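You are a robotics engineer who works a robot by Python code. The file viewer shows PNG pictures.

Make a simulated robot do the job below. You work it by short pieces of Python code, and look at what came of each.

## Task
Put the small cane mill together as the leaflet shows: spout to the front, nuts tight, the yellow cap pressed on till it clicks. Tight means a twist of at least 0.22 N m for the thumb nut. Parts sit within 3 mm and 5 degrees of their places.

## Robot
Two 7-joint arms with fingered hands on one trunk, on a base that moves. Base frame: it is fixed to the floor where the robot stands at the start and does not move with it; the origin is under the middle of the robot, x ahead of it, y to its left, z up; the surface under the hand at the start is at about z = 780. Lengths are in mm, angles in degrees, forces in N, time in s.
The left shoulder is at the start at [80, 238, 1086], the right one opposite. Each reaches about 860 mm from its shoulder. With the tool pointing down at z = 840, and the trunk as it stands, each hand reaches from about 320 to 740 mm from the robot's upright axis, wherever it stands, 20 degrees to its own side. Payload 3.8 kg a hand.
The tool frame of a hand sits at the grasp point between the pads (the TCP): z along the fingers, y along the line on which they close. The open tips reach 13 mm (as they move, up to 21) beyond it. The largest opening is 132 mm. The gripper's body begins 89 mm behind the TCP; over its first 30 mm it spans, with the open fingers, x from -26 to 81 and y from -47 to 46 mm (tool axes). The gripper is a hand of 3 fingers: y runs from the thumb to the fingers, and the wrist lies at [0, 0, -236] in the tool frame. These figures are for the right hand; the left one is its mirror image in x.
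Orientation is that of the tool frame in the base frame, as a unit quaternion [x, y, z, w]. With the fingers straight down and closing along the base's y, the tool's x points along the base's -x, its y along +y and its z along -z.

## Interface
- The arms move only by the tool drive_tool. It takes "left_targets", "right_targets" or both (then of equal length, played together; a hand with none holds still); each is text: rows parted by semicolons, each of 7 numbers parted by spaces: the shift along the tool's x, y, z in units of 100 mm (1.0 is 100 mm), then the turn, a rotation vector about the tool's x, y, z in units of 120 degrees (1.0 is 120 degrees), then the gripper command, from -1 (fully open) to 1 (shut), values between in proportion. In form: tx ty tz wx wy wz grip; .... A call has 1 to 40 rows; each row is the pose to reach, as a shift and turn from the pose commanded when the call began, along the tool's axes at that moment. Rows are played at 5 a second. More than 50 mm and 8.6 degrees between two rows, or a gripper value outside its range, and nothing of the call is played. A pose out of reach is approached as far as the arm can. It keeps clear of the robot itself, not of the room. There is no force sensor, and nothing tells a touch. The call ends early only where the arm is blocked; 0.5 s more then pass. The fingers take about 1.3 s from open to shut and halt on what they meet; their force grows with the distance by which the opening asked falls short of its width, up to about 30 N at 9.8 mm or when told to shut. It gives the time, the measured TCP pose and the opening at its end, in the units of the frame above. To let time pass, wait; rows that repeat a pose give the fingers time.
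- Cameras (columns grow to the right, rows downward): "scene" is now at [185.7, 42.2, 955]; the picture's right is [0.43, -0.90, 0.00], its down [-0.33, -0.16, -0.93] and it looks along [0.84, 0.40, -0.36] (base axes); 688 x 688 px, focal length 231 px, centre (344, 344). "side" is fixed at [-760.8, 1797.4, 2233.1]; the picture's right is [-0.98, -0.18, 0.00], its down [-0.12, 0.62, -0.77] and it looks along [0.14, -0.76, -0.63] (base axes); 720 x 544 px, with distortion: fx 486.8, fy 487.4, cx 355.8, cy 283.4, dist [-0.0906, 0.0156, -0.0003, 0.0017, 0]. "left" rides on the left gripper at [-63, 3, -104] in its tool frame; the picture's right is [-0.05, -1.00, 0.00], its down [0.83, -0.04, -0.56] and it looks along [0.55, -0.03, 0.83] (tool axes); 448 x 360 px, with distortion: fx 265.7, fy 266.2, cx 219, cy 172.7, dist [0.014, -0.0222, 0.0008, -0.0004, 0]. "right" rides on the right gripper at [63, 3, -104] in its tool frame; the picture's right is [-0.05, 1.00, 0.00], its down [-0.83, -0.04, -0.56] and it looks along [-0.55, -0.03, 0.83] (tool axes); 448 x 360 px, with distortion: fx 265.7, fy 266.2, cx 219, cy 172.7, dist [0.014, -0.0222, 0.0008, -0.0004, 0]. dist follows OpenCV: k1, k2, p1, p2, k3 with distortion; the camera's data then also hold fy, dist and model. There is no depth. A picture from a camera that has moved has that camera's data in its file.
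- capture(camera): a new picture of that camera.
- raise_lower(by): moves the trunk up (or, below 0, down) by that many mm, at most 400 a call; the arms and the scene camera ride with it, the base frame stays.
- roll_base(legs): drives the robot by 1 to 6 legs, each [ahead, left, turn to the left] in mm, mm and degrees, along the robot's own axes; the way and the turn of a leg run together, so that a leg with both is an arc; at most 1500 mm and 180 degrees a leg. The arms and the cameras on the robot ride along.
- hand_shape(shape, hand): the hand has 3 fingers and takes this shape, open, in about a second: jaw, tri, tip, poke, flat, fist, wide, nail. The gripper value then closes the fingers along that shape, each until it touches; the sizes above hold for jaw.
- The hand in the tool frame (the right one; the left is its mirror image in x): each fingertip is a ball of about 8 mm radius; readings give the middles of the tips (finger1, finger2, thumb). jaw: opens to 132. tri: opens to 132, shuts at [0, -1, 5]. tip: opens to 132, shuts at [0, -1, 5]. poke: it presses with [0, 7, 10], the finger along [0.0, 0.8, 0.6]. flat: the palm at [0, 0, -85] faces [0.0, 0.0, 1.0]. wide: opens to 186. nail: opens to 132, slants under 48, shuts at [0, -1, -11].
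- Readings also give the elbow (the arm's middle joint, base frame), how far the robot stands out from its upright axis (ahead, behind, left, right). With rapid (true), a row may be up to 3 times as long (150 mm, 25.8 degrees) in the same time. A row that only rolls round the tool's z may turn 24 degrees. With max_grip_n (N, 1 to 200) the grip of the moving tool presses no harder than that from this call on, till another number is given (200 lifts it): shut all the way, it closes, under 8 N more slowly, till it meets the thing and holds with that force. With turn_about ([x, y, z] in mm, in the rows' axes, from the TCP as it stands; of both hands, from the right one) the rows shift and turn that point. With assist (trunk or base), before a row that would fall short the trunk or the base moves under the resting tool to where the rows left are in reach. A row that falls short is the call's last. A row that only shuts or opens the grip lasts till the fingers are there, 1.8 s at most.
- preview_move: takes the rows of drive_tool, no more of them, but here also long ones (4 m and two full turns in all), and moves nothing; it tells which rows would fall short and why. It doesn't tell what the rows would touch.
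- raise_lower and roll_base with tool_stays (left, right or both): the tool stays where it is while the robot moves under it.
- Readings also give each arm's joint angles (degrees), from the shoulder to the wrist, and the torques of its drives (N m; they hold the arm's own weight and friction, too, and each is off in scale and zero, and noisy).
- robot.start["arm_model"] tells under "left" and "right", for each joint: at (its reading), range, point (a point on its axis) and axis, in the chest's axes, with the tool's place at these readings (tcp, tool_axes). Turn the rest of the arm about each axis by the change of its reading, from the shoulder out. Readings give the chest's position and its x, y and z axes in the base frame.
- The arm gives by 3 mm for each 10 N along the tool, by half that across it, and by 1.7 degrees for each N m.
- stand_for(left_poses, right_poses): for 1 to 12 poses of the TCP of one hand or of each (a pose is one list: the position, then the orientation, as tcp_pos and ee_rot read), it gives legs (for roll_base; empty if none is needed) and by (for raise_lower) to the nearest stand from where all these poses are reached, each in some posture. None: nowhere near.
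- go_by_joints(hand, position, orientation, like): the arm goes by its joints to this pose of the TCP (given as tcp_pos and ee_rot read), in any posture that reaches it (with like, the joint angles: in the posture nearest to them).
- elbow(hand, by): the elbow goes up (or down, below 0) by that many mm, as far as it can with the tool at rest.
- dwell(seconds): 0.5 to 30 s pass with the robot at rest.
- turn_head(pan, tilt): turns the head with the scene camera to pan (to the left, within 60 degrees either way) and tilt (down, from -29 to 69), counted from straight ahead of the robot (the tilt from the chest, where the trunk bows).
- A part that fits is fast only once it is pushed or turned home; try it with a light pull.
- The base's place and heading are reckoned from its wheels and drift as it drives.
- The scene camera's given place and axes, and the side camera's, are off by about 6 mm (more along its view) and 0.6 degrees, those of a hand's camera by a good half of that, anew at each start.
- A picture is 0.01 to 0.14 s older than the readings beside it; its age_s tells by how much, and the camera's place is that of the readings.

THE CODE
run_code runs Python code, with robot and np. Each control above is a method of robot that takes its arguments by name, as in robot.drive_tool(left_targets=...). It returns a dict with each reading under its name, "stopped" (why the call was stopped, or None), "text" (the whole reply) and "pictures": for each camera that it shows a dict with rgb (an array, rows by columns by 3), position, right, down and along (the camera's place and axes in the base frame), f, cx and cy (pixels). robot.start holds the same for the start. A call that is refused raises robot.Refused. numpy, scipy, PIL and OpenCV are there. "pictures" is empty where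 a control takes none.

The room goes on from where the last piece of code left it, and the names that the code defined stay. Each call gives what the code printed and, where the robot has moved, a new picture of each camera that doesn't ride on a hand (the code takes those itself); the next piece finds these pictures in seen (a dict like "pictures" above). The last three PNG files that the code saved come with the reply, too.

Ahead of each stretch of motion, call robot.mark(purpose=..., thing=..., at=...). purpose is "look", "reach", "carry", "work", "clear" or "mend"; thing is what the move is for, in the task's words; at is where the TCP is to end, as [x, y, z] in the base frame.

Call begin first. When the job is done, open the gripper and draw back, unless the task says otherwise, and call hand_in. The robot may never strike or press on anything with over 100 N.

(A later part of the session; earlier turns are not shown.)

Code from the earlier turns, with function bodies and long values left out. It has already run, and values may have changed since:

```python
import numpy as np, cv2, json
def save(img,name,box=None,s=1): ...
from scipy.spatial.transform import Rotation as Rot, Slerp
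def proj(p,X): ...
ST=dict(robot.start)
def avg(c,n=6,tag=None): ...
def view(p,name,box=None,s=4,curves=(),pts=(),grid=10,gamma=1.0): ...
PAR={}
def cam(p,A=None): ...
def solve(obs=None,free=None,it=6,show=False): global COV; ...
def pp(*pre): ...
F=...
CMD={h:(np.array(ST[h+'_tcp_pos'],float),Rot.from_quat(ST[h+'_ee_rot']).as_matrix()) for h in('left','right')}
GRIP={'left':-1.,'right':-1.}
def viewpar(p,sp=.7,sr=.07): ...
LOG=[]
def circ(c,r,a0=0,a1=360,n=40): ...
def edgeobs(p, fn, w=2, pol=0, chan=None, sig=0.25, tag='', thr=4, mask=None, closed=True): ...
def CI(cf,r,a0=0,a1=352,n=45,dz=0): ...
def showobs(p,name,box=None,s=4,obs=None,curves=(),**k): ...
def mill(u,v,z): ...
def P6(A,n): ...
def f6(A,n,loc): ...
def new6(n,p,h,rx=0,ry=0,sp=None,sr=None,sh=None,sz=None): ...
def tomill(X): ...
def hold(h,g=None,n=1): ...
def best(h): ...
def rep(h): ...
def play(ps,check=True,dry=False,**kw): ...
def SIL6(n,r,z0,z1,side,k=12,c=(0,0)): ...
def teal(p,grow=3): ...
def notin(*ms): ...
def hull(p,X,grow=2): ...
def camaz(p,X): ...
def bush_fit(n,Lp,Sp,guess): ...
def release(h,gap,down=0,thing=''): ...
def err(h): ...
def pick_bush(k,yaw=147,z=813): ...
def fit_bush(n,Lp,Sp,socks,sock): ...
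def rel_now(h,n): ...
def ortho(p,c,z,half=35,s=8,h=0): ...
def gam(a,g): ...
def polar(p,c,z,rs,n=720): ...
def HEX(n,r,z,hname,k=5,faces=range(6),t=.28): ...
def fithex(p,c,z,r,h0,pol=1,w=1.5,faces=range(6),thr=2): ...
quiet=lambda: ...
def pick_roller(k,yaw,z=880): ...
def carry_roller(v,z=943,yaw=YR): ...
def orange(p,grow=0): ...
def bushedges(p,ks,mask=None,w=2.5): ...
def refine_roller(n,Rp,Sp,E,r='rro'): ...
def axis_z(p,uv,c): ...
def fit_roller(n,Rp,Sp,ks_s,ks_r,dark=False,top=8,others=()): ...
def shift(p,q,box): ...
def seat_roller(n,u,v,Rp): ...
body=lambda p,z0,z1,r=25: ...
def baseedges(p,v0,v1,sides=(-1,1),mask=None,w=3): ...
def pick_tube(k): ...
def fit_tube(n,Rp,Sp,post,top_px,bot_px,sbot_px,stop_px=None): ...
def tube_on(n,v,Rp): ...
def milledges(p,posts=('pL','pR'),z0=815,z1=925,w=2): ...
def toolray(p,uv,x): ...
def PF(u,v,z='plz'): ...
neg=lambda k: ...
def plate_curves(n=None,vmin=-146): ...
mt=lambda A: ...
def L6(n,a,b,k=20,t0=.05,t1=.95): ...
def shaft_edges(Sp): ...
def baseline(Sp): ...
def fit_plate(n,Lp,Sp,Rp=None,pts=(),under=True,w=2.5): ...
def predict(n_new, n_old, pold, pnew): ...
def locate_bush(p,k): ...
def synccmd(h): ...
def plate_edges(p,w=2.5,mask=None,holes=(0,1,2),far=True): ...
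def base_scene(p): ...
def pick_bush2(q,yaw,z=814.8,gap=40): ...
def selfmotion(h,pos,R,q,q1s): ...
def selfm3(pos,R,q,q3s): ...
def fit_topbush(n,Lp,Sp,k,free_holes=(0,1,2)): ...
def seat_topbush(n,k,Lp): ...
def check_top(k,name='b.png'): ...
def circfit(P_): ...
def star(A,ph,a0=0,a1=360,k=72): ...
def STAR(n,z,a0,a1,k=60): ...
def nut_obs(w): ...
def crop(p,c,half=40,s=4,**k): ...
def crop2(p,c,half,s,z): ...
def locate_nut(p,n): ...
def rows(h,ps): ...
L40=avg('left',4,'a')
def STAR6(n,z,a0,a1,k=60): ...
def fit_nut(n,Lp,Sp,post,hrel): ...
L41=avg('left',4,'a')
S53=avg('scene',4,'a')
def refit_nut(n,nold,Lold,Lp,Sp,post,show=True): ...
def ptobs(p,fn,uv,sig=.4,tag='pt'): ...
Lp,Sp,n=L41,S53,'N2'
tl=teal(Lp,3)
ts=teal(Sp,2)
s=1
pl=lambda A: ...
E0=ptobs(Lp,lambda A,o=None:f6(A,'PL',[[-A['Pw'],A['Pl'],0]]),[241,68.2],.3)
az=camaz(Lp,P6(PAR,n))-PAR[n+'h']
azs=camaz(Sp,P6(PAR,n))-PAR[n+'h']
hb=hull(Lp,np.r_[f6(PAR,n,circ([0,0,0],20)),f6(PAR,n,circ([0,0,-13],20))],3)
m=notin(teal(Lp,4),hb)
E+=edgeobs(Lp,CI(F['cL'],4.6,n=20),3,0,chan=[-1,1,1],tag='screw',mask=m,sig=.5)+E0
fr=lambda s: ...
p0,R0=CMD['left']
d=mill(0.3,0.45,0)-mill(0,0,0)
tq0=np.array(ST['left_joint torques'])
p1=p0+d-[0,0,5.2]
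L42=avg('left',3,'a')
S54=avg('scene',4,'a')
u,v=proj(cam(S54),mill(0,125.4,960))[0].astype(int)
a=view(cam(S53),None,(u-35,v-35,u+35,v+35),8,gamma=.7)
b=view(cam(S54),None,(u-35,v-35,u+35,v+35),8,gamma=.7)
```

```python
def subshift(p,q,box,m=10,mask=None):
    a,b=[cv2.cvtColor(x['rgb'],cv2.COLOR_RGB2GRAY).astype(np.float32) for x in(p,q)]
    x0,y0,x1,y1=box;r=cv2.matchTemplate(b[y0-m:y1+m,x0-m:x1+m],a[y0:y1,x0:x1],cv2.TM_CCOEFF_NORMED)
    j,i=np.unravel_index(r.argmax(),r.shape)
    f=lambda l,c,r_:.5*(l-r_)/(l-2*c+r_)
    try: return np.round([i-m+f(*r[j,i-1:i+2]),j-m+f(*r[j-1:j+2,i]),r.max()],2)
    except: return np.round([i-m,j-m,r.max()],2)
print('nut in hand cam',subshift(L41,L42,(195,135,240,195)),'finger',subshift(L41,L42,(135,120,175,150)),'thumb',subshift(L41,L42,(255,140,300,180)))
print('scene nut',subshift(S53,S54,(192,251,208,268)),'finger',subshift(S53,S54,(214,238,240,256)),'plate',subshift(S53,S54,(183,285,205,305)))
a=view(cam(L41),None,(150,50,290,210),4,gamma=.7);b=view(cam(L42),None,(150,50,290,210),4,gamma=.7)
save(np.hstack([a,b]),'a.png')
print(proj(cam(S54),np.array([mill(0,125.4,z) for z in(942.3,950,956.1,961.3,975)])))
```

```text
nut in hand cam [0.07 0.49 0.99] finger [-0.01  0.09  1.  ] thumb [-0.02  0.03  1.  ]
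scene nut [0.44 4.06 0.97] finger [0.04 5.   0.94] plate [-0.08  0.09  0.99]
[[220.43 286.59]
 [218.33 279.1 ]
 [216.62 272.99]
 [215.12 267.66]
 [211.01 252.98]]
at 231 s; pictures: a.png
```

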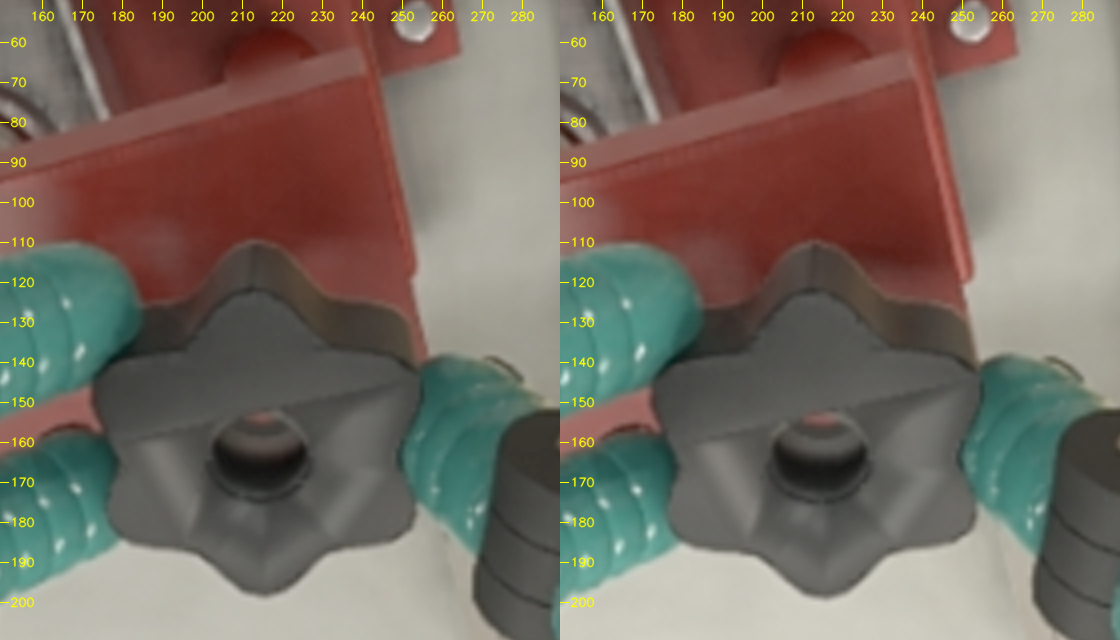

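```python
p0,R0=CMD['left'];tq1=np.array(ST['left_joint torques'])
p1=p0-[0,0,2.2]+(mill(0,-.4,0)-mill(0,0,0))
robot.mark(purpose='carry',thing='thumb nut',at=p1.tolist())
play({'left':[(p1,R0,1.)]},max_grip_n=20)
print(np.array(ST['left_joint torques'])-tq1)
L43=avg('left',3,'a');S55=avg('scene',4,'a')
print('nut in hand cam',subshift(L42,L43,(195,135,240,195)),'plate corner',subshift(L42,L43,(222,56,242,76)))
print('scene nut',subshift(S54,S55,(192,255,208,272)),'finger',subshift(S54,S55,(214,243,240,261)),'plate',subshift(S54,S55,(183,285,205,305)))
a=view(cam(S54),None,(u-35,v-35,u+35,v+35),8,gamma=.7);b=view(cam(S55),None,(u-35,v-35,u+35,v+35),8,gamma=.7)
save(np.hstack([a,b]),'a.png')
```

```text
left cmd [363.7 390.1 967.4] yaw 355.0 d [-0.1  0.9  1.4] fk [-1.2  1.   1.1] rot [-0.2  0.3  0.1] gap 28.2 q [96, 69, -66, 120, -82, 91, 148] t 231.7
[ 0.37 -0.61  0.25  0.19 -0.16  0.05  0.06]
nut in hand cam [0.23 0.2  0.99] plate corner [0.79 0.98 0.97]
scene nut [1.12 1.95 0.99] finger [0.82 2.41 0.91] plate [-0.03 -0.05  1.  ]
at 232 s; pictures: scene, side, a.png
```

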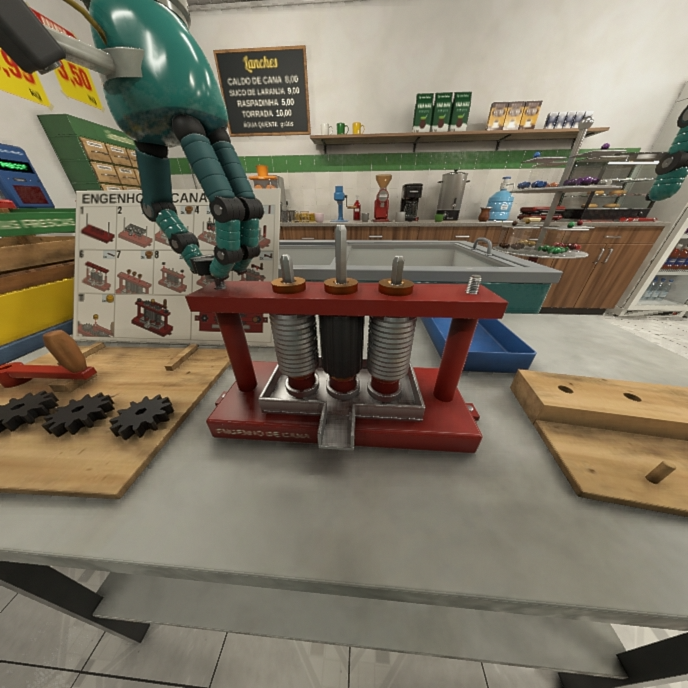

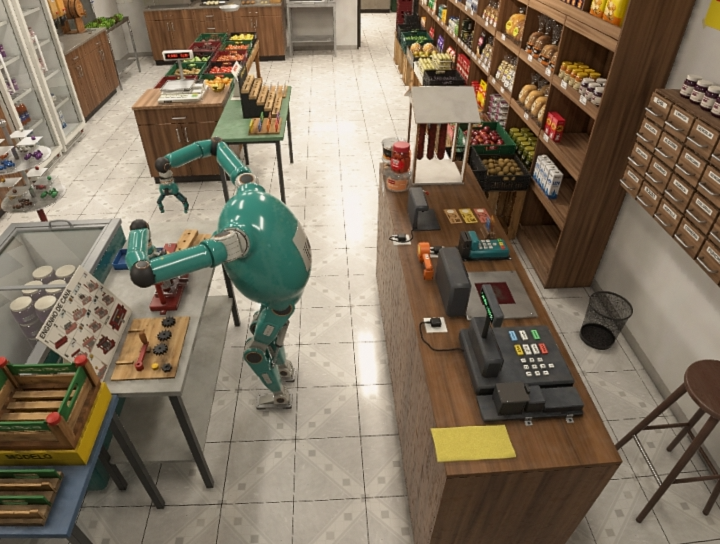

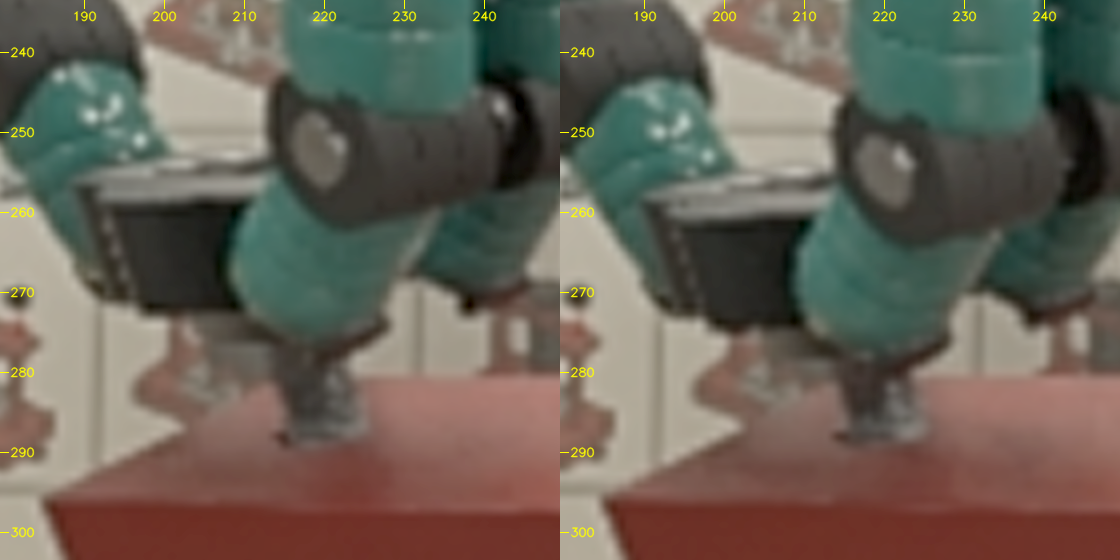

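```python
p0,R0=CMD['left'];tq1=np.array(ST['left_joint torques'])
p1=p0-[0,0,4.5]
robot.mark(purpose='carry',thing='thumb nut',at=p1.tolist())
play({'left':[(p0-[0,0,2.2],R0,1.),(p1,R0,1.)]},max_grip_n=20)
print(np.array(ST['left_joint torques'])-tq1)
L44=avg('left',3,'a');S56=avg('scene',4,'a')
print('nut in hand cam',subshift(L43,L44,(195,135,240,195)),'plate corner',subshift(L43,L44,(222,56,242,76)))
print('scene nut',subshift(S55,S56,(193,257,209,274)),'finger',subshift(S55,S56,(214,245,240,263)),'plate',subshift(S55,S56,(183,285,205,305)))
a=view(cam(S55),None,(u-35,v-35,u+35,v+35),8,gamma=.7);b=view(cam(S56),None,(u-35,v-35,u+35,v+35),8,gamma=.7)
save(np.hstack([a,b]),'a.png')
```

```text
left cmd [363.7 390.1 962.9] yaw 355.0 d [-1.  -0.3  0.3] fk [-0.9  0.7  0.5] rot [-0.1  0.1 -0. ] gap 27.9 q [95, 69, -66, 120, -83, 90, 149] t 232.5
[ 0.95  0.11  0.35 -0.16  0.12  0.14 -0.03]
nut in hand cam [0.02 0.13 0.97] plate corner [1.95 3.07 0.97]
scene nut [2.65 6.43 0.95] finger [2.24 7.43 0.86] plate [-0.1   0.03  0.99]
at 232 s; pictures: scene, side, a.png
```

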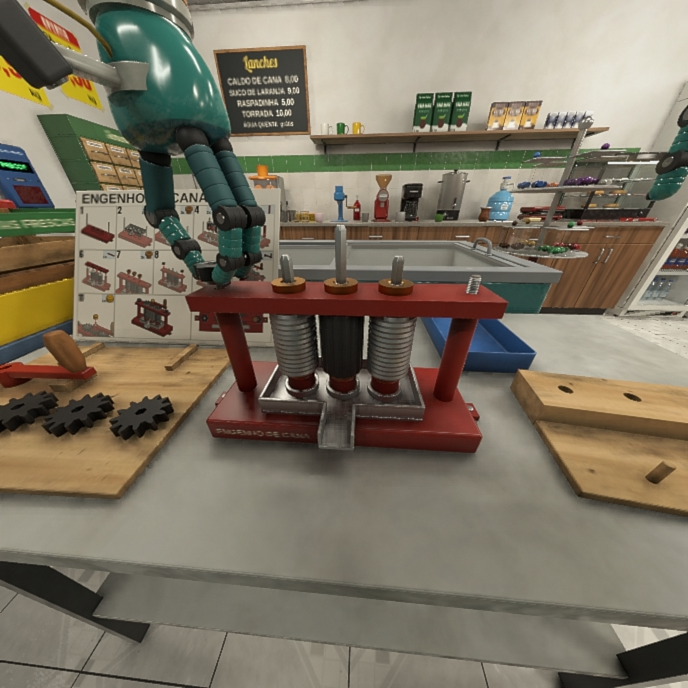

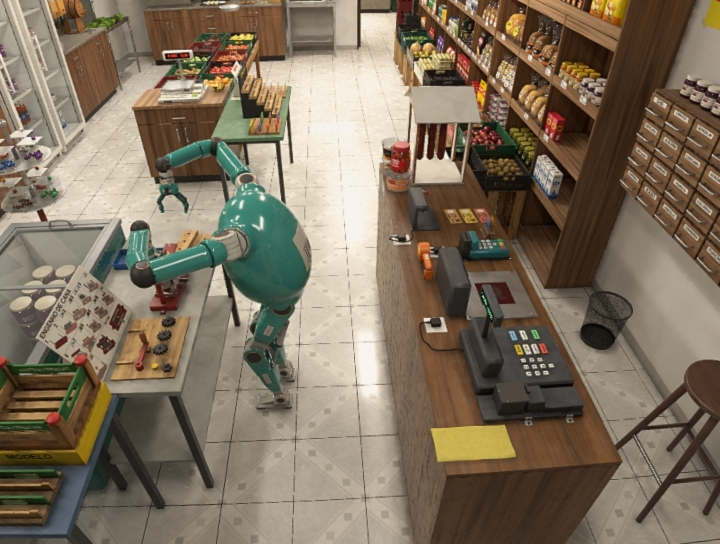

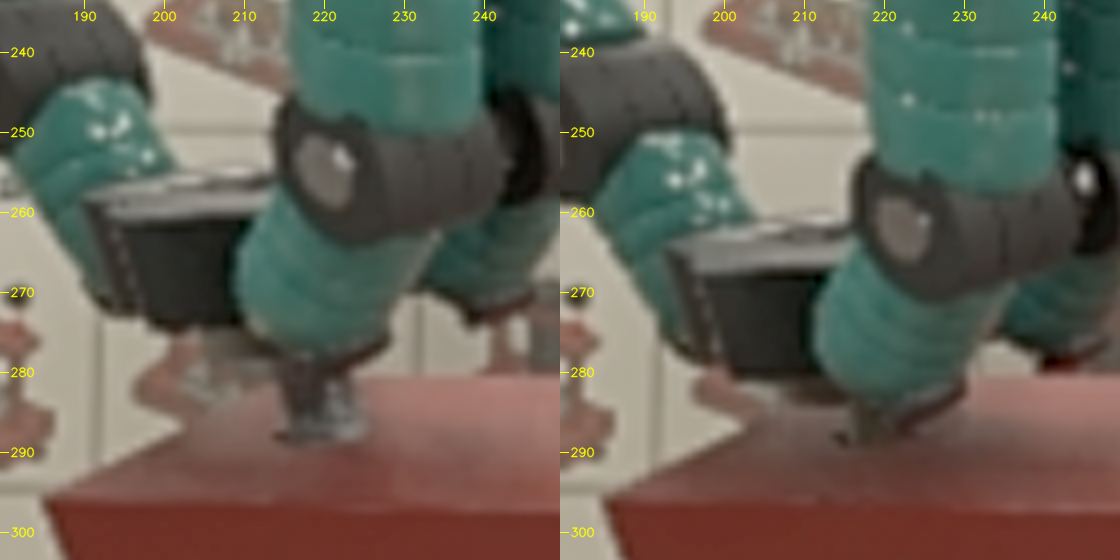

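```python
p0,R0=CMD['left'];tq1=np.array(ST['left_joint torques'])
p1=p0-[0,0,3.2]
robot.mark(purpose='carry',thing='thumb nut',at=p1.tolist())
play({'left':[(p1,R0,1.)]},max_grip_n=20)
print(np.array(ST['left_joint torques'])-tq1)
L45=avg('left',3,'a');S57=avg('scene',4,'a')
print('nut in hand cam',subshift(L44,L45,(195,135,240,195)),'plate corner',subshift(L44,L45,(224,59,244,79)))
print('scene nut',subshift(S56,S57,(195,263,211,279)),'finger',subshift(S56,S57,(216,252,242,270)),'plate',subshift(S56,S57,(183,285,205,305)))
a=view(cam(S56),None,(u-35,v-35,u+35,v+35),8,gamma=.7);b=view(cam(S57),None,(u-35,v-35,u+35,v+35),8,gamma=.7)
save(np.hstack([a,b]),'a.png')
```

```text
left cmd [363.7 390.1 959.7] yaw 355.0 d [-1.  -0.4  3. ] fk [-1.2  0.1  3.3] rot [-0.1  0.  -0. ] gap 27.5 q [95, 69, -66, 121, -83, 90, 149] t 233.2
[-1.74 -0.97 -1.19  0.44  0.03 -0.52  0.02]
nut in hand cam [0.08 0.71 0.99] plate corner [0.2  0.21 0.98]
scene nut [0.6  0.17 0.98] finger [0.43 1.02 0.94] plate [0.42 0.12 0.98]
at 233 s; pictures: scene, side, a.png
```

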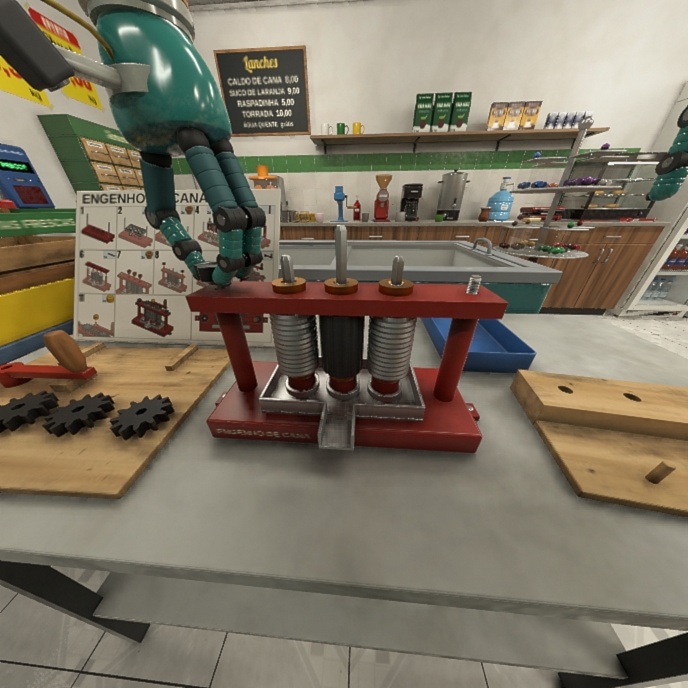

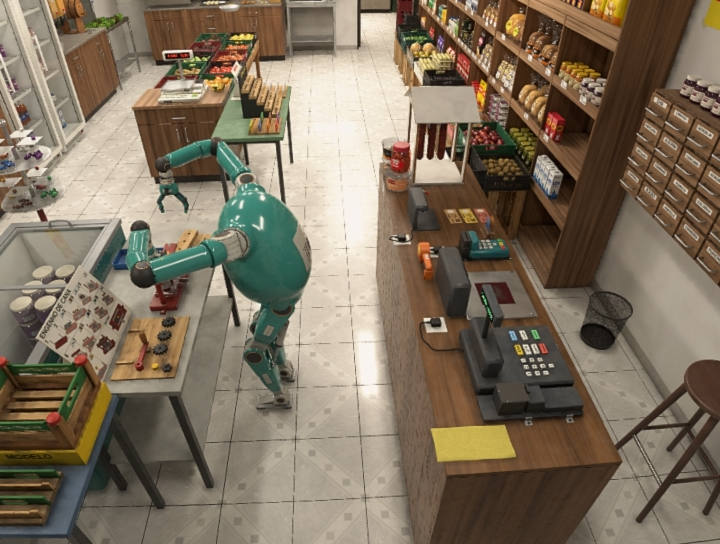

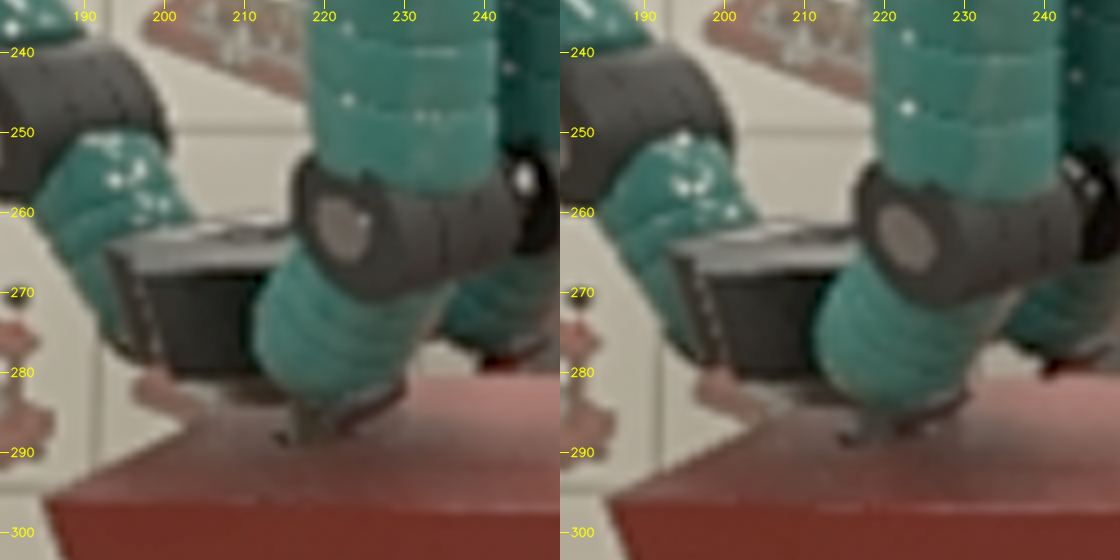

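```python
def screw(h,deg,feed,off=(-0.7,1.5),step=15,g=None,**kw):
    p0,R0=CMD[h];n=int(np.ceil(abs(deg)/step));o=np.array([off[0],off[1],0.]);c=p0+R0@o;ps=[]
    for i in range(1,n+1):
        R=R0@Rot.from_euler('z',deg*i/n,degrees=True).as_matrix()
        ps.append((c-R@o-[0,0,feed*i/n],R,GRIP[h] if g is None else g))
    r=play({h:ps},**kw);print('torques',np.array(ST[h+'_joint torques']),'stopped',r and r['stopped']);return r
robot.mark(purpose='work',thing='thumb nut',at=(CMD['left'][0]-[0,0,1]).tolist())
screw('left',180,1.0,max_grip_n=20)
L46=avg('left',3,'a');S58=avg('scene',4,'a')
print('nut in hand cam',subshift(L45,L46,(195,135,240,195)))
a=view(cam(S57),None,(u-35,v-35,u+35,v+35),8,gamma=.7);b=view(cam(S58),None,(u-35,v-35,u+35,v+35),8,gamma=.7)
save(np.hstack([a,b]),'a.png')
a=view(cam(L45),None,(150,70,290,230),4,gamma=.7);b=view(cam(L46),None,(150,70,290,230),4,gamma=.7)
save(np.hstack([a,b]),'b.png')
```

```text
left cmd [362.  387.2 958.6] yaw 175.0 d [3.  0.8 2.6] fk [2.5 0.9 3.1] rot [-0.1 -0.1  0.4] gap 27.5 q [90, 67, -61, 120, -86, 93, -30] t 236.0
torques [ 9.61  2.6   5.25  1.4   1.37  0.21 -0.04] stopped None
nut in hand cam [0.53 0.27 0.74]
at 236 s; pictures: scene, side, a.png, b.png
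```

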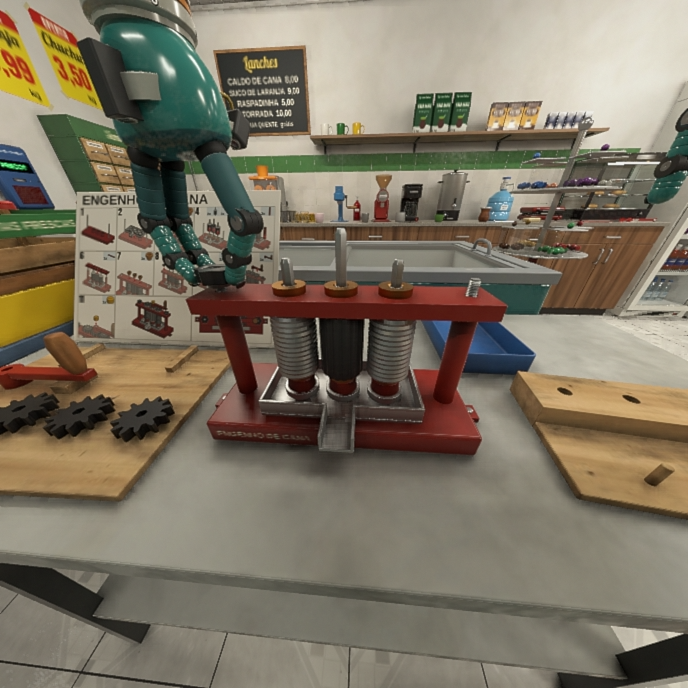

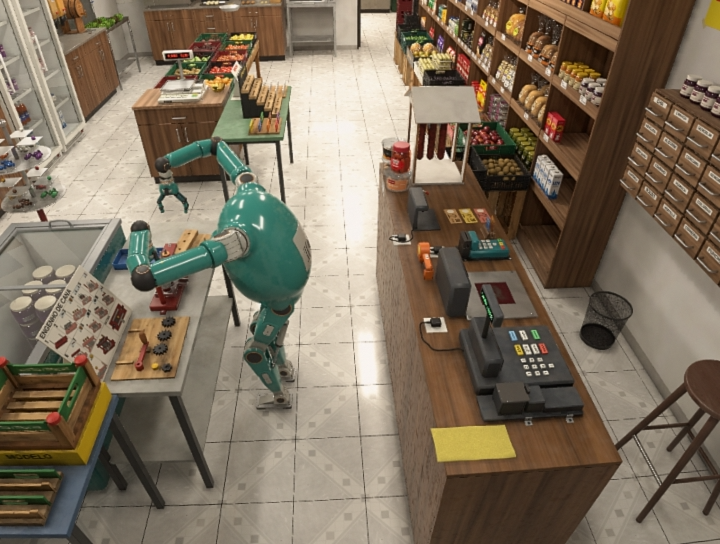

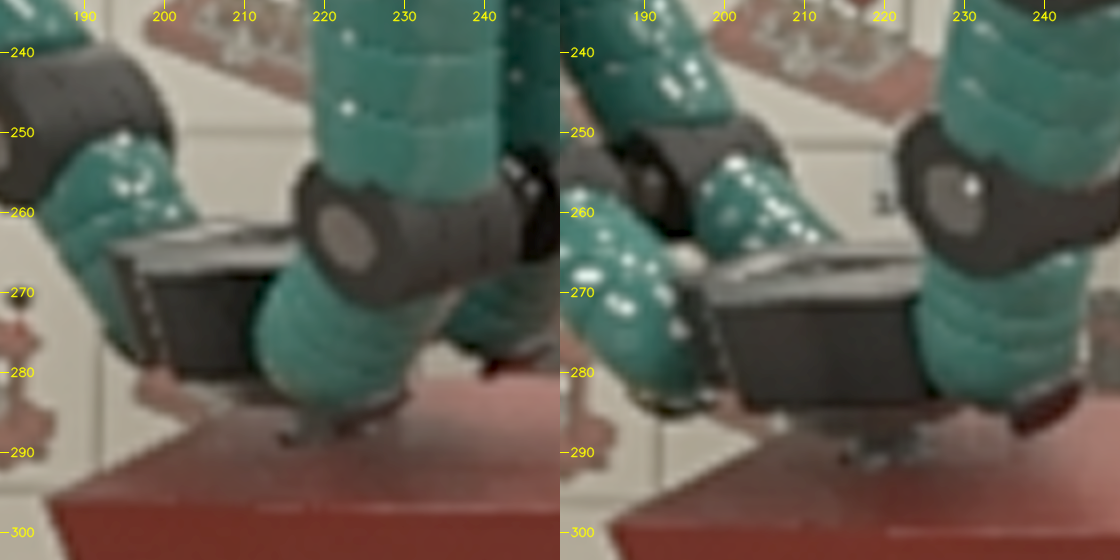

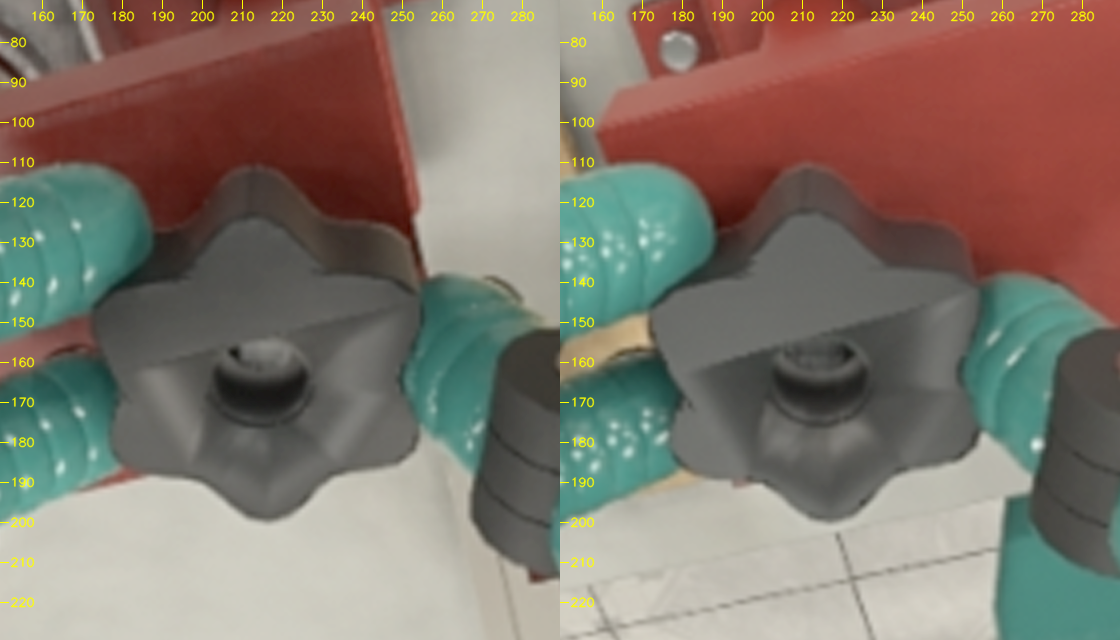

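```python
print([j['range'] for j in robot.start['arm_model']['left']['joints']] if 'joints' in robot.start['arm_model']['left'] else robot.start['arm_model']['left'])
def screw(h,deg,feed,c,off,step=15,g=None,**kw):
    p0,R0=CMD[h];n=int(np.ceil(abs(deg)/step));o=np.array([off[0],off[1],0.]);c0=p0+R0@o;c1=np.array([c[0],c[1],c0[2]]);ps=[]
    for i in range(1,n+1):
        R=R0@Rot.from_euler('z',deg*i/n,degrees=True).as_matrix()
        ps.append((c0+(c1-c0)*min(1,i/2)-R@o-[0,0,feed*i/n],R,GRIP[h] if g is None else g))
    r=play({h:ps},**kw);print('torques',np.array(ST[h+'_joint torques']),'stopped',r and r['stopped']);return r
p0,R0=CMD['left'];cN=p0+R0@[-.7,1.5,0]+[.8,.4,0];print(cN,mill(0,125.4,0))
robot.mark(purpose='work',thing='thumb nut',at=(CMD['left'][0]-[0,0,1]).tolist())
screw('left',128,0.5,cN,(1.3,.8),step=16,max_grip_n=20)
L47=avg('left',3,'a');S59=avg('scene',4,'a')
print('nut in hand cam',subshift(L46,L47,(195,135,240,195)))
a=view(cam(S58),None,(u-35,v-35,u+35,v+35),8,gamma=.7);b=view(cam(S59),None,(u-35,v-35,u+35,v+35),8,gamma=.7)
save(np.hstack([a,b]),'a.png')
a=view(cam(L46),None,(150,70,290,230),4,gamma=.7);b=view(cam(L47),None,(150,70,290,230),4,gamma=.7)
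save(np.hstack([a,b]),'b.png')
```

```text
{'at': [79.44, 103.76, -7.11, 125.79, -49.1, 115.16, -28.75], 'range': [[-66.0, 170.0], [-23.0, 147.0], [-147.0, 147.0], [2.0, 144.0], [-164.0, 164.0], [-115.0, 115.0], [-172.0, 172.0]], 'point': [[20.0, 173.9, 0.0], [40.1, 238.0, 15.9], [45.7, 330.5, 43.4], [68.0, 537.9, 134.5], [94.8, 480.3, 211.4], [137.6, 319.7, 326.8], [161.1, 319.7, 277.0]], 'axis': [[0.0, -0.9553, -0.2955], [0.1833, -0.2905, 0.9392], [-0.0587, -0.9569, -0.2845], [0.9511, 0.033, -0.3072], [-0.2117, 0.7937, -0.5703], [0.7927, 0.4807, 0.3748], [-0.4274, -0.0001, 0.9041]], 'slides': [False, False, False, False, False, False, False], 'tcp': [238.6, 319.7, 113.1], 'tool_axes': [[-0.9041, 0.0002, -0.4274], [0.0002, 1.0, 0.0002], [0.4274, 0.0001, -0.9041]]}
[363.65 389.07 958.65] [365.13 388.95   0.  ]
left cmd [362.2 388.7 958.1] yaw 47.0 d [0.8 0.8 3.1] fk [0.3 0.8 1.4] rot [-0.1 -0.1  0.3] gap 28.3 q [89, 66, -58, 121, -86, 95, -158] t 238.0
torques [10.16  3.77  5.46  0.57  0.17  0.1  -0.09] stopped None
nut in hand cam [-1.63  1.85  0.87]
at 238 s; pictures: scene, side, a.png, b.png
```

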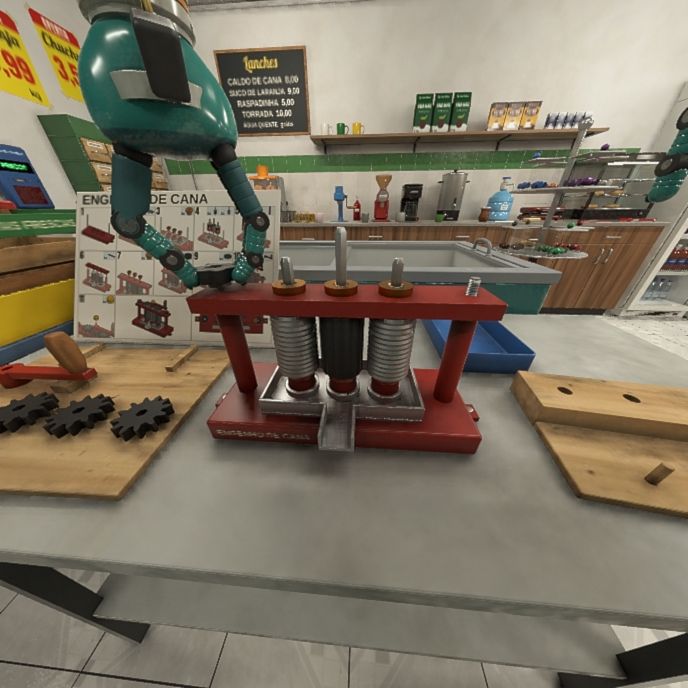

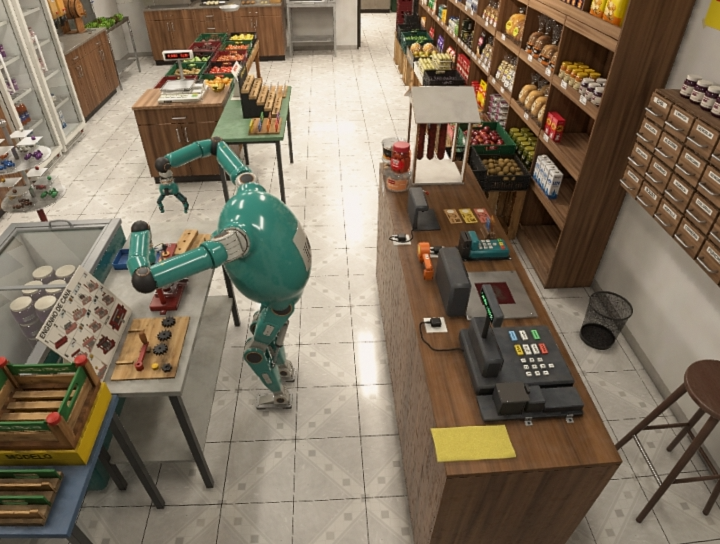

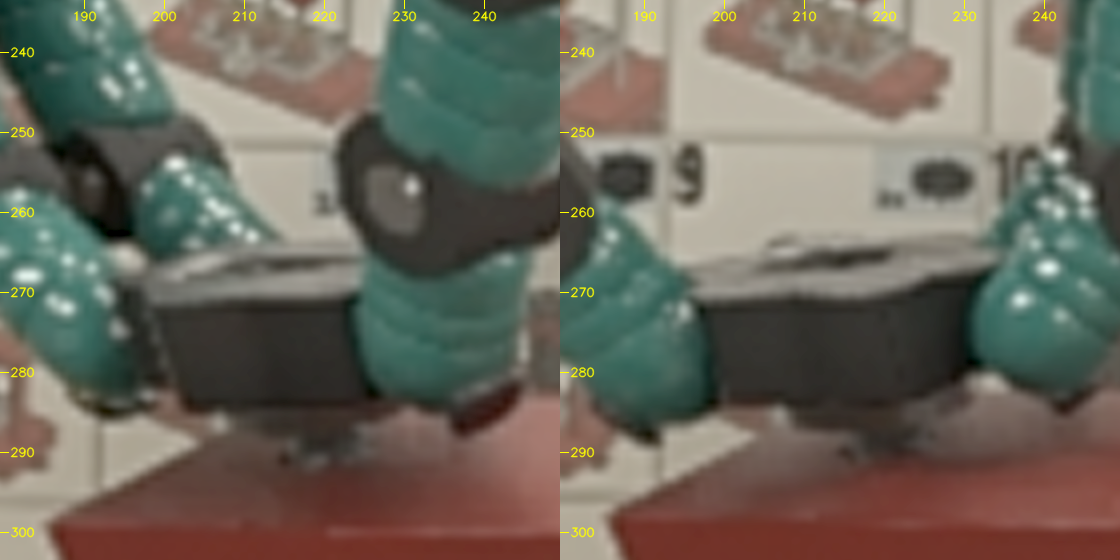

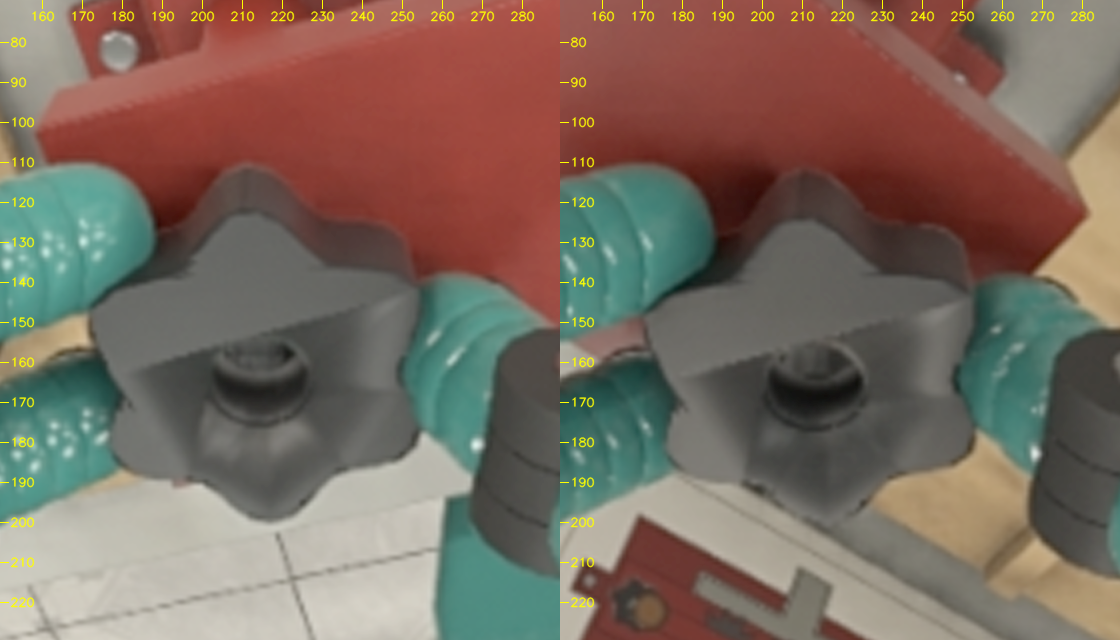

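```python
def nut_height(n,Sp,v,h,z0,show=None,u0=0):
    viewpar(Sp,2,.3);ts=teal(Sp,2)
    for it in range(2):
        E=plate_edges(Sp,3.5 if it==0 else 1.5,notin(ts),holes=())+base_scene(Sp)
        with quiet(): solve(E,lambda s:s.startswith('v%d_'%Sp['id']))
    new6(n,mill(u0,v,z0),h,sr=1.,sz=3)
    azs=camaz(Sp,P6(PAR,n))-PAR[n+'h']
    for w in(3,1.5):
        En=edgeobs(Sp,STAR6(n,-13,azs-70,azs+70,60),w,1,tag='near',mask=notin(ts),thr=8,sig=.5)+edgeobs(Sp,STAR6(n,0,azs+100,azs+260,40),w,1,tag='far',mask=notin(ts),thr=12,sig=.5)+edgeobs(Sp,STAR6(n,0,azs-60,azs+60,40),w,-1,tag='neartop',mask=notin(ts),thr=8,sig=.7)
        with quiet(): solve(En,lambda s:s==n+'z')
    uu,vv=proj(cam(Sp),mill(0,v,960))[0].astype(int)
    return PAR[n+'z'],showobs(Sp,None,(uu-30,vv-20,uu+30,vv+40),6,obs=E+En,gamma=.7,curves=[f6(PAR,n,circ([0,0,-19],10))])
ims=[]
for nm,Sp,hh,z0 in(('h0',S53,-1.5,977.3),('h1',S56,-1.5,965),('h2',S57,-1.5,965),('h3',S58,-1.5,964),('h4',S59,-1.5-8,963.5)):
    z,im=nut_height(nm,Sp,125.4,hh,z0);print(nm,round(z,2),'gap',round(z-19-942.3,2));ims.append(im)
save(np.vstack([np.hstack(ims[:3]),np.hstack(ims[3:]+[ims[-1]*0])]),'a.png')
```

```text
h0 977.36 gap 16.06
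h1 965.96 gap 4.66
h2 965.93 gap 4.63
h3 965.04 gap 3.74
h4 965.19 gap 3.89
at 238 s; pictures: a.png
```

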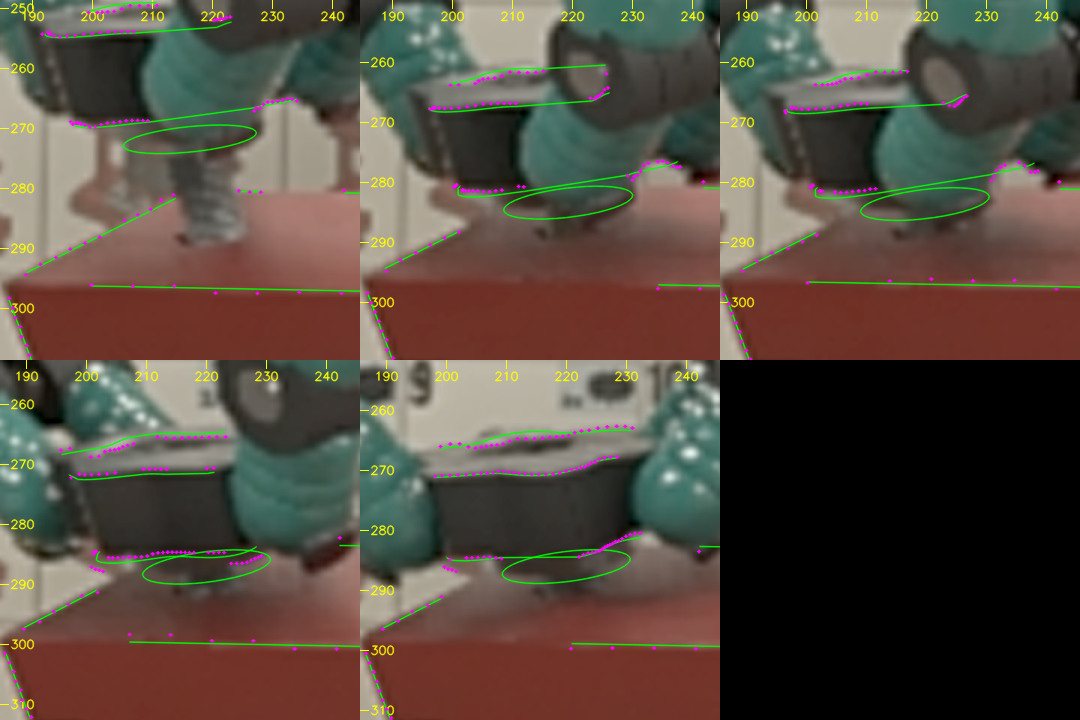

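```python
for A,B in((S57,S58),(S58,S59)):
    print('corner',subshift(A,B,(182,288,200,312)),'bush',subshift(A,B,(268,275,310,298)),'tube',subshift(A,B,(212,310,245,335)))
print('nut 57-58',subshift(S57,S58,(198,261,209,283)))
def prof(S,x0,x1,y0,y1): return S['rgb'][y0:y1,x0:x1].astype(float).mean(1)
np.set_printoptions(linewidth=200)
for S in(S57,S58,S59):
    print(prof(S,203,208,258,302)[:,0].round(0).astype(int))
ims=[view(cam(S),None,(190,255,250,305),6,gamma=.55) for S in(S57,S58,S59)]
R48=avg('right',3,'a')
save(np.hstack(ims),'a.png');save(R48['rgb'],'b.png')
print([cam(S)['position'].round(1) for S in(S57,S58,S59)])
```

```text
corner [0.06 2.48 0.97] bush [0.04 2.8  0.97] tube [-0.28  1.28  0.97]
corner [-0.01 -0.4   0.93] bush [-0.06 -1.04  0.97] tube [ 0.2  -0.27  0.97]
nut 57-58 [0.99 3.82 0.92]
[152 141 124  94 123 118  89 101 105  77  30  17  19  21  21  22  22  22  22  21  21  21  17  34  86  97  90  90  83  77  70  70  70  69  69  70  71  72  75  74  77  78  78  78]
[ 73 100  93  78  46  50  80  87 136 125  80  87  93  63  32  28  30  30  30  29  28  27  25  24  24  22  21  45  97  98  90  91  68  59  60  60  61  62  67  69  74  79  79  81]
[161 161 160 159 160 152 131 139 107  81 101 120 102  45  25  28  28  28  28  28  28  27  26  26  25  23  39  88  94  91 104  89  82  78  76  74  70  67  69  74  77  78  80  82]
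[array([ 179.4,  194.9, 1012.5]), array([ 180.5,  194.5, 1015.2]), array([ 180.1,  194.6, 1014.4])]
at 238 s; pictures: a.png, b.png
```

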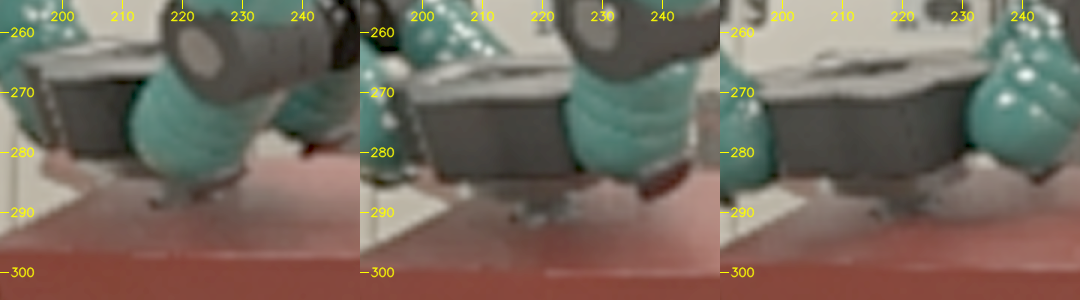

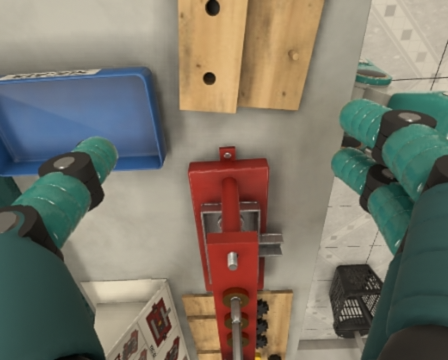

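```python
p0,R0=CMD['left'];tq1=np.array(ST['left_joint torques'])
p1=p0+[0.3,0.5,5.0]
robot.mark(purpose='work',thing='thumb nut',at=p1.tolist())
play({'left':[(p1,R0,1.)]},max_grip_n=20)
print(np.array(ST['left_joint torques'])-tq1)
L48=avg('left',3,'a');S60=avg('scene',4,'a')
print('nut in hand cam',subshift(L47,L48,(195,135,240,195)),'plate',subshift(L47,L48,(255,95,290,135)))
print('scene nut',subshift(S59,S60,(200,262,230,286)),'bush',subshift(S59,S60,(268,275,310,298)),'corner',subshift(S59,S60,(182,288,200,312)))
save(np.hstack([view(cam(S),None,(180,245,250,305),8,gamma=.55) for S in(S59,S60)]),'a.png')
```

```text
left cmd [362.5 389.2 963.1] yaw 47.0 d [ 0.2 -0.4 -1.7] fk [ 0.6 -0.6 -1.4] rot [-0.   0.3 -0.1] gap 28.2 q [89, 66, -58, 120, -86, 95, -158] t 238.5
[ 4.2   1.41  3.6  -0.67  0.04  0.11  0.06]
nut in hand cam [ 0.01 -0.78  0.98] plate [-0.19 -0.89  0.99]
scene nut [-1.07 -0.36  0.98] bush [ 0.01 -0.31  0.98] corner [-0.25 -0.45  0.97]
at 239 s; pictures: scene, side, a.png
```

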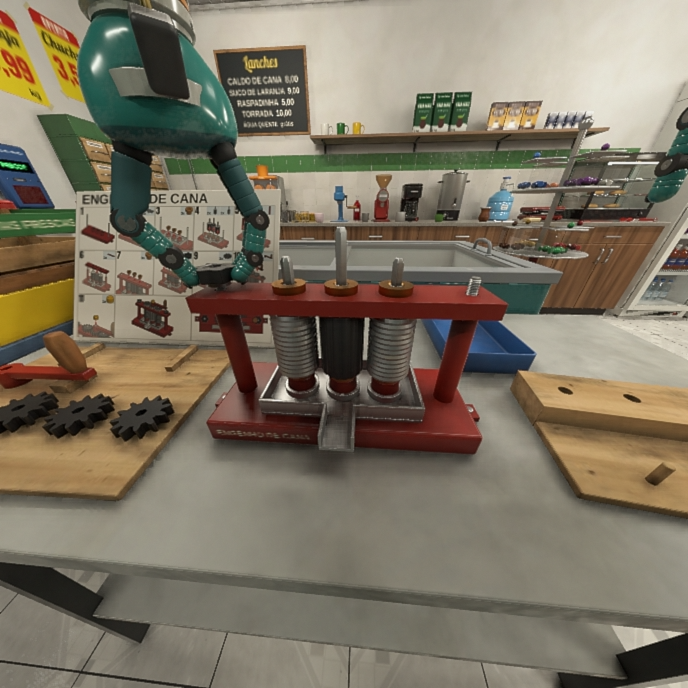

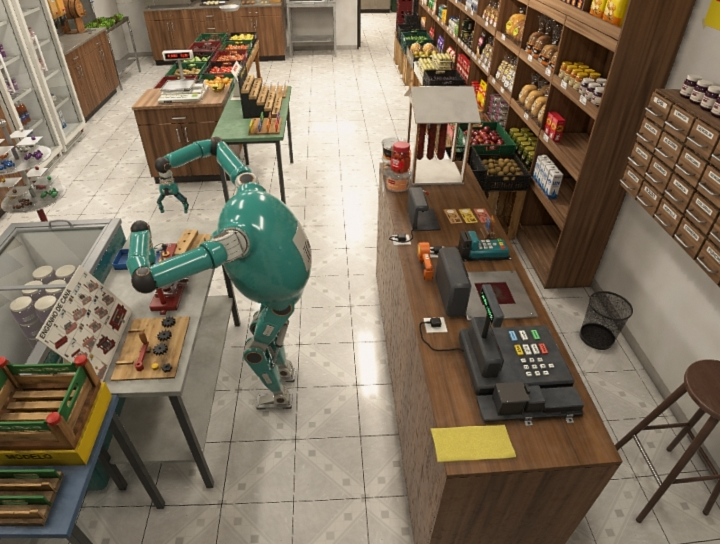

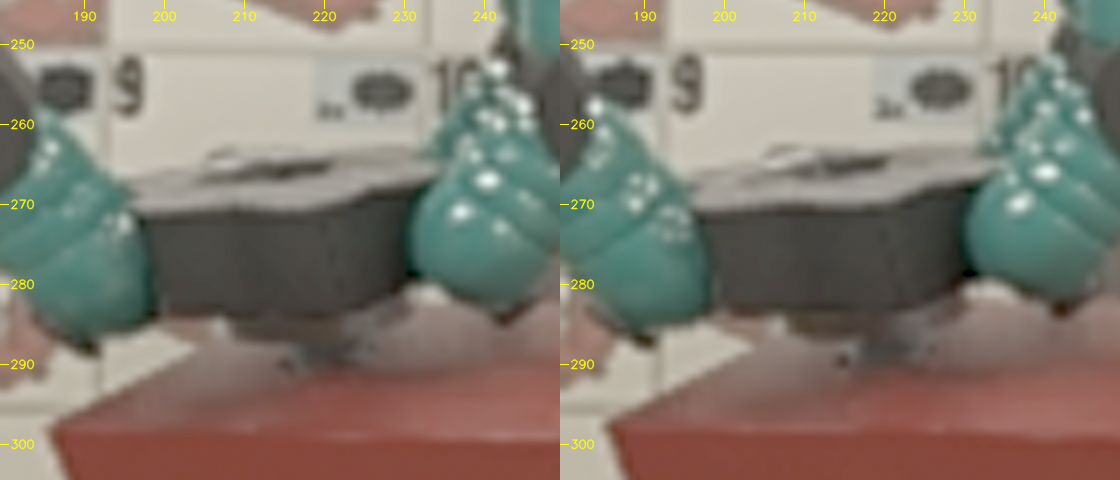

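```python
print([k for k in ST if k.startswith('left')])
out=[]
for h,c,m,st in LOG:
    try:
        p,R=m[:2];ft=np.array(st[h+'_fingertips']).reshape(-1,3);t=(ft-p)@R
        out.append((h,float(st[h+'_gripper_gap'] if h+'_gripper_gap' in st else 0),t.round(1).tolist()))
    except Exception as e: err_=e
print(len(out))
for o in sorted(out,key=lambda o:o[2][0][1])[::4]: print(o)
```

```text
['left_tcp_pos', 'left_ee_rot', 'left_finger_gap', 'left_shape', 'left_fingertips', 'left_joint angles', 'left_joint torques', 'left_elbow', "left joints allow a turn about the tool's z of", 'left hand out of reach, approached as far as the arm can']
100
('left', 0.0, [[7.5, -653.0, 797.8], [-12.4, -639.9, 797.4], [-25.4, -684.2, 798.4]])
('left', 0.0, [[35.4, -606.6, 807.0], [17.2, -589.8, 806.4], [3.4, -631.8, 808.3]])
('left', 0.0, [[-125.9, -593.3, 821.5], [-146.7, -580.4, 820.6], [-170.8, -639.1, 820.8]])
('left', 0.0, [[-681.3, -543.6, 682.2], [-687.6, -521.0, 680.7], [-745.1, -548.0, 667.5]])
('left', 0.0, [[-235.8, -538.0, 1017.4], [-250.8, -519.3, 1017.5], [-273.4, -554.1, 1018.2]])
('left', 0.0, [[-234.4, -508.6, 865.8], [-249.4, -489.9, 865.8], [-272.0, -524.7, 866.5]])
('left', 0.0, [[-224.3, -497.4, 826.5], [-240.5, -479.1, 825.7], [-279.9, -526.5, 827.0]])
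('left', 0.0, [[55.8, -476.6, 960.6], [42.1, -457.2, 960.2], [18.8, -492.4, 961.8]])
('left', 0.0, [[141.6, -466.4, 838.2], [121.2, -453.5, 838.4], [97.0, -508.8, 838.3]])
('left', 0.0, [[-400.3, -452.5, 845.8], [-405.6, -429.2, 843.4], [-485.2, -460.9, 817.9]])
('left', 0.0, [[-412.1, -446.3, 885.1], [-417.8, -423.5, 883.5], [-475.2, -449.1, 867.3]])
('left', 0.0, [[-88.2, -440.0, 835.8], [-94.2, -416.0, 835.9], [-189.5, -452.1, 844.7]])
('left', 0.0, [[-72.4, -436.8, 834.4], [-78.1, -412.5, 832.7], [-195.2, -453.3, 843.2]])
('left', 0.0, [[231.2, -399.5, 840.3], [212.9, -385.4, 839.9], [189.3, -442.6, 839.6]])
('left', 0.0, [[647.9, -308.3, 845.9], [629.7, -324.3, 846.0], [679.4, -361.9, 847.8]])
('right', 0.0, [[-238.8, 336.3, 914.4], [-244.4, 360.5, 913.9], [-184.4, 361.8, 916.7]])
('left', 0.0, [[-350.1, 393.2, 963.6], [-326.6, 392.1, 964.3], [-334.8, 435.8, 965.5]])
('left', 0.0, [[-350.1, 396.5, 967.5], [-326.5, 393.6, 967.3], [-334.5, 439.1, 968.6]])
('right', 0.0, [[-278.6, 401.1, 939.0], [-286.6, 423.9, 939.4], [-203.5, 443.1, 941.1]])
('right', 0.0, [[292.0, 403.7, 916.0], [279.5, 424.4, 916.2], [313.5, 420.2, 915.7]])
('right', 0.0, [[187.4, 414.9, 912.3], [182.2, 438.7, 912.6], [267.2, 447.4, 912.7]])
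('right', 0.0, [[-137.5, 417.4, 969.3], [-144.2, 441.1, 970.4], [-28.5, 457.2, 970.4]])
('right', 0.0, [[199.4, 420.7, 910.7], [193.9, 443.5, 911.7], [252.3, 446.0, 911.9]])
('right', 0.0, [[138.2, 426.6, 942.7], [131.5, 448.8, 942.9], [189.6, 450.5, 945.2]])
('right', 0.0, [[280.0, 437.2, 1062.8], [267.2, 458.4, 1061.6], [301.0, 454.0, 1063.0]])
at 239 s; pictures: none, as the robot has not moved
```

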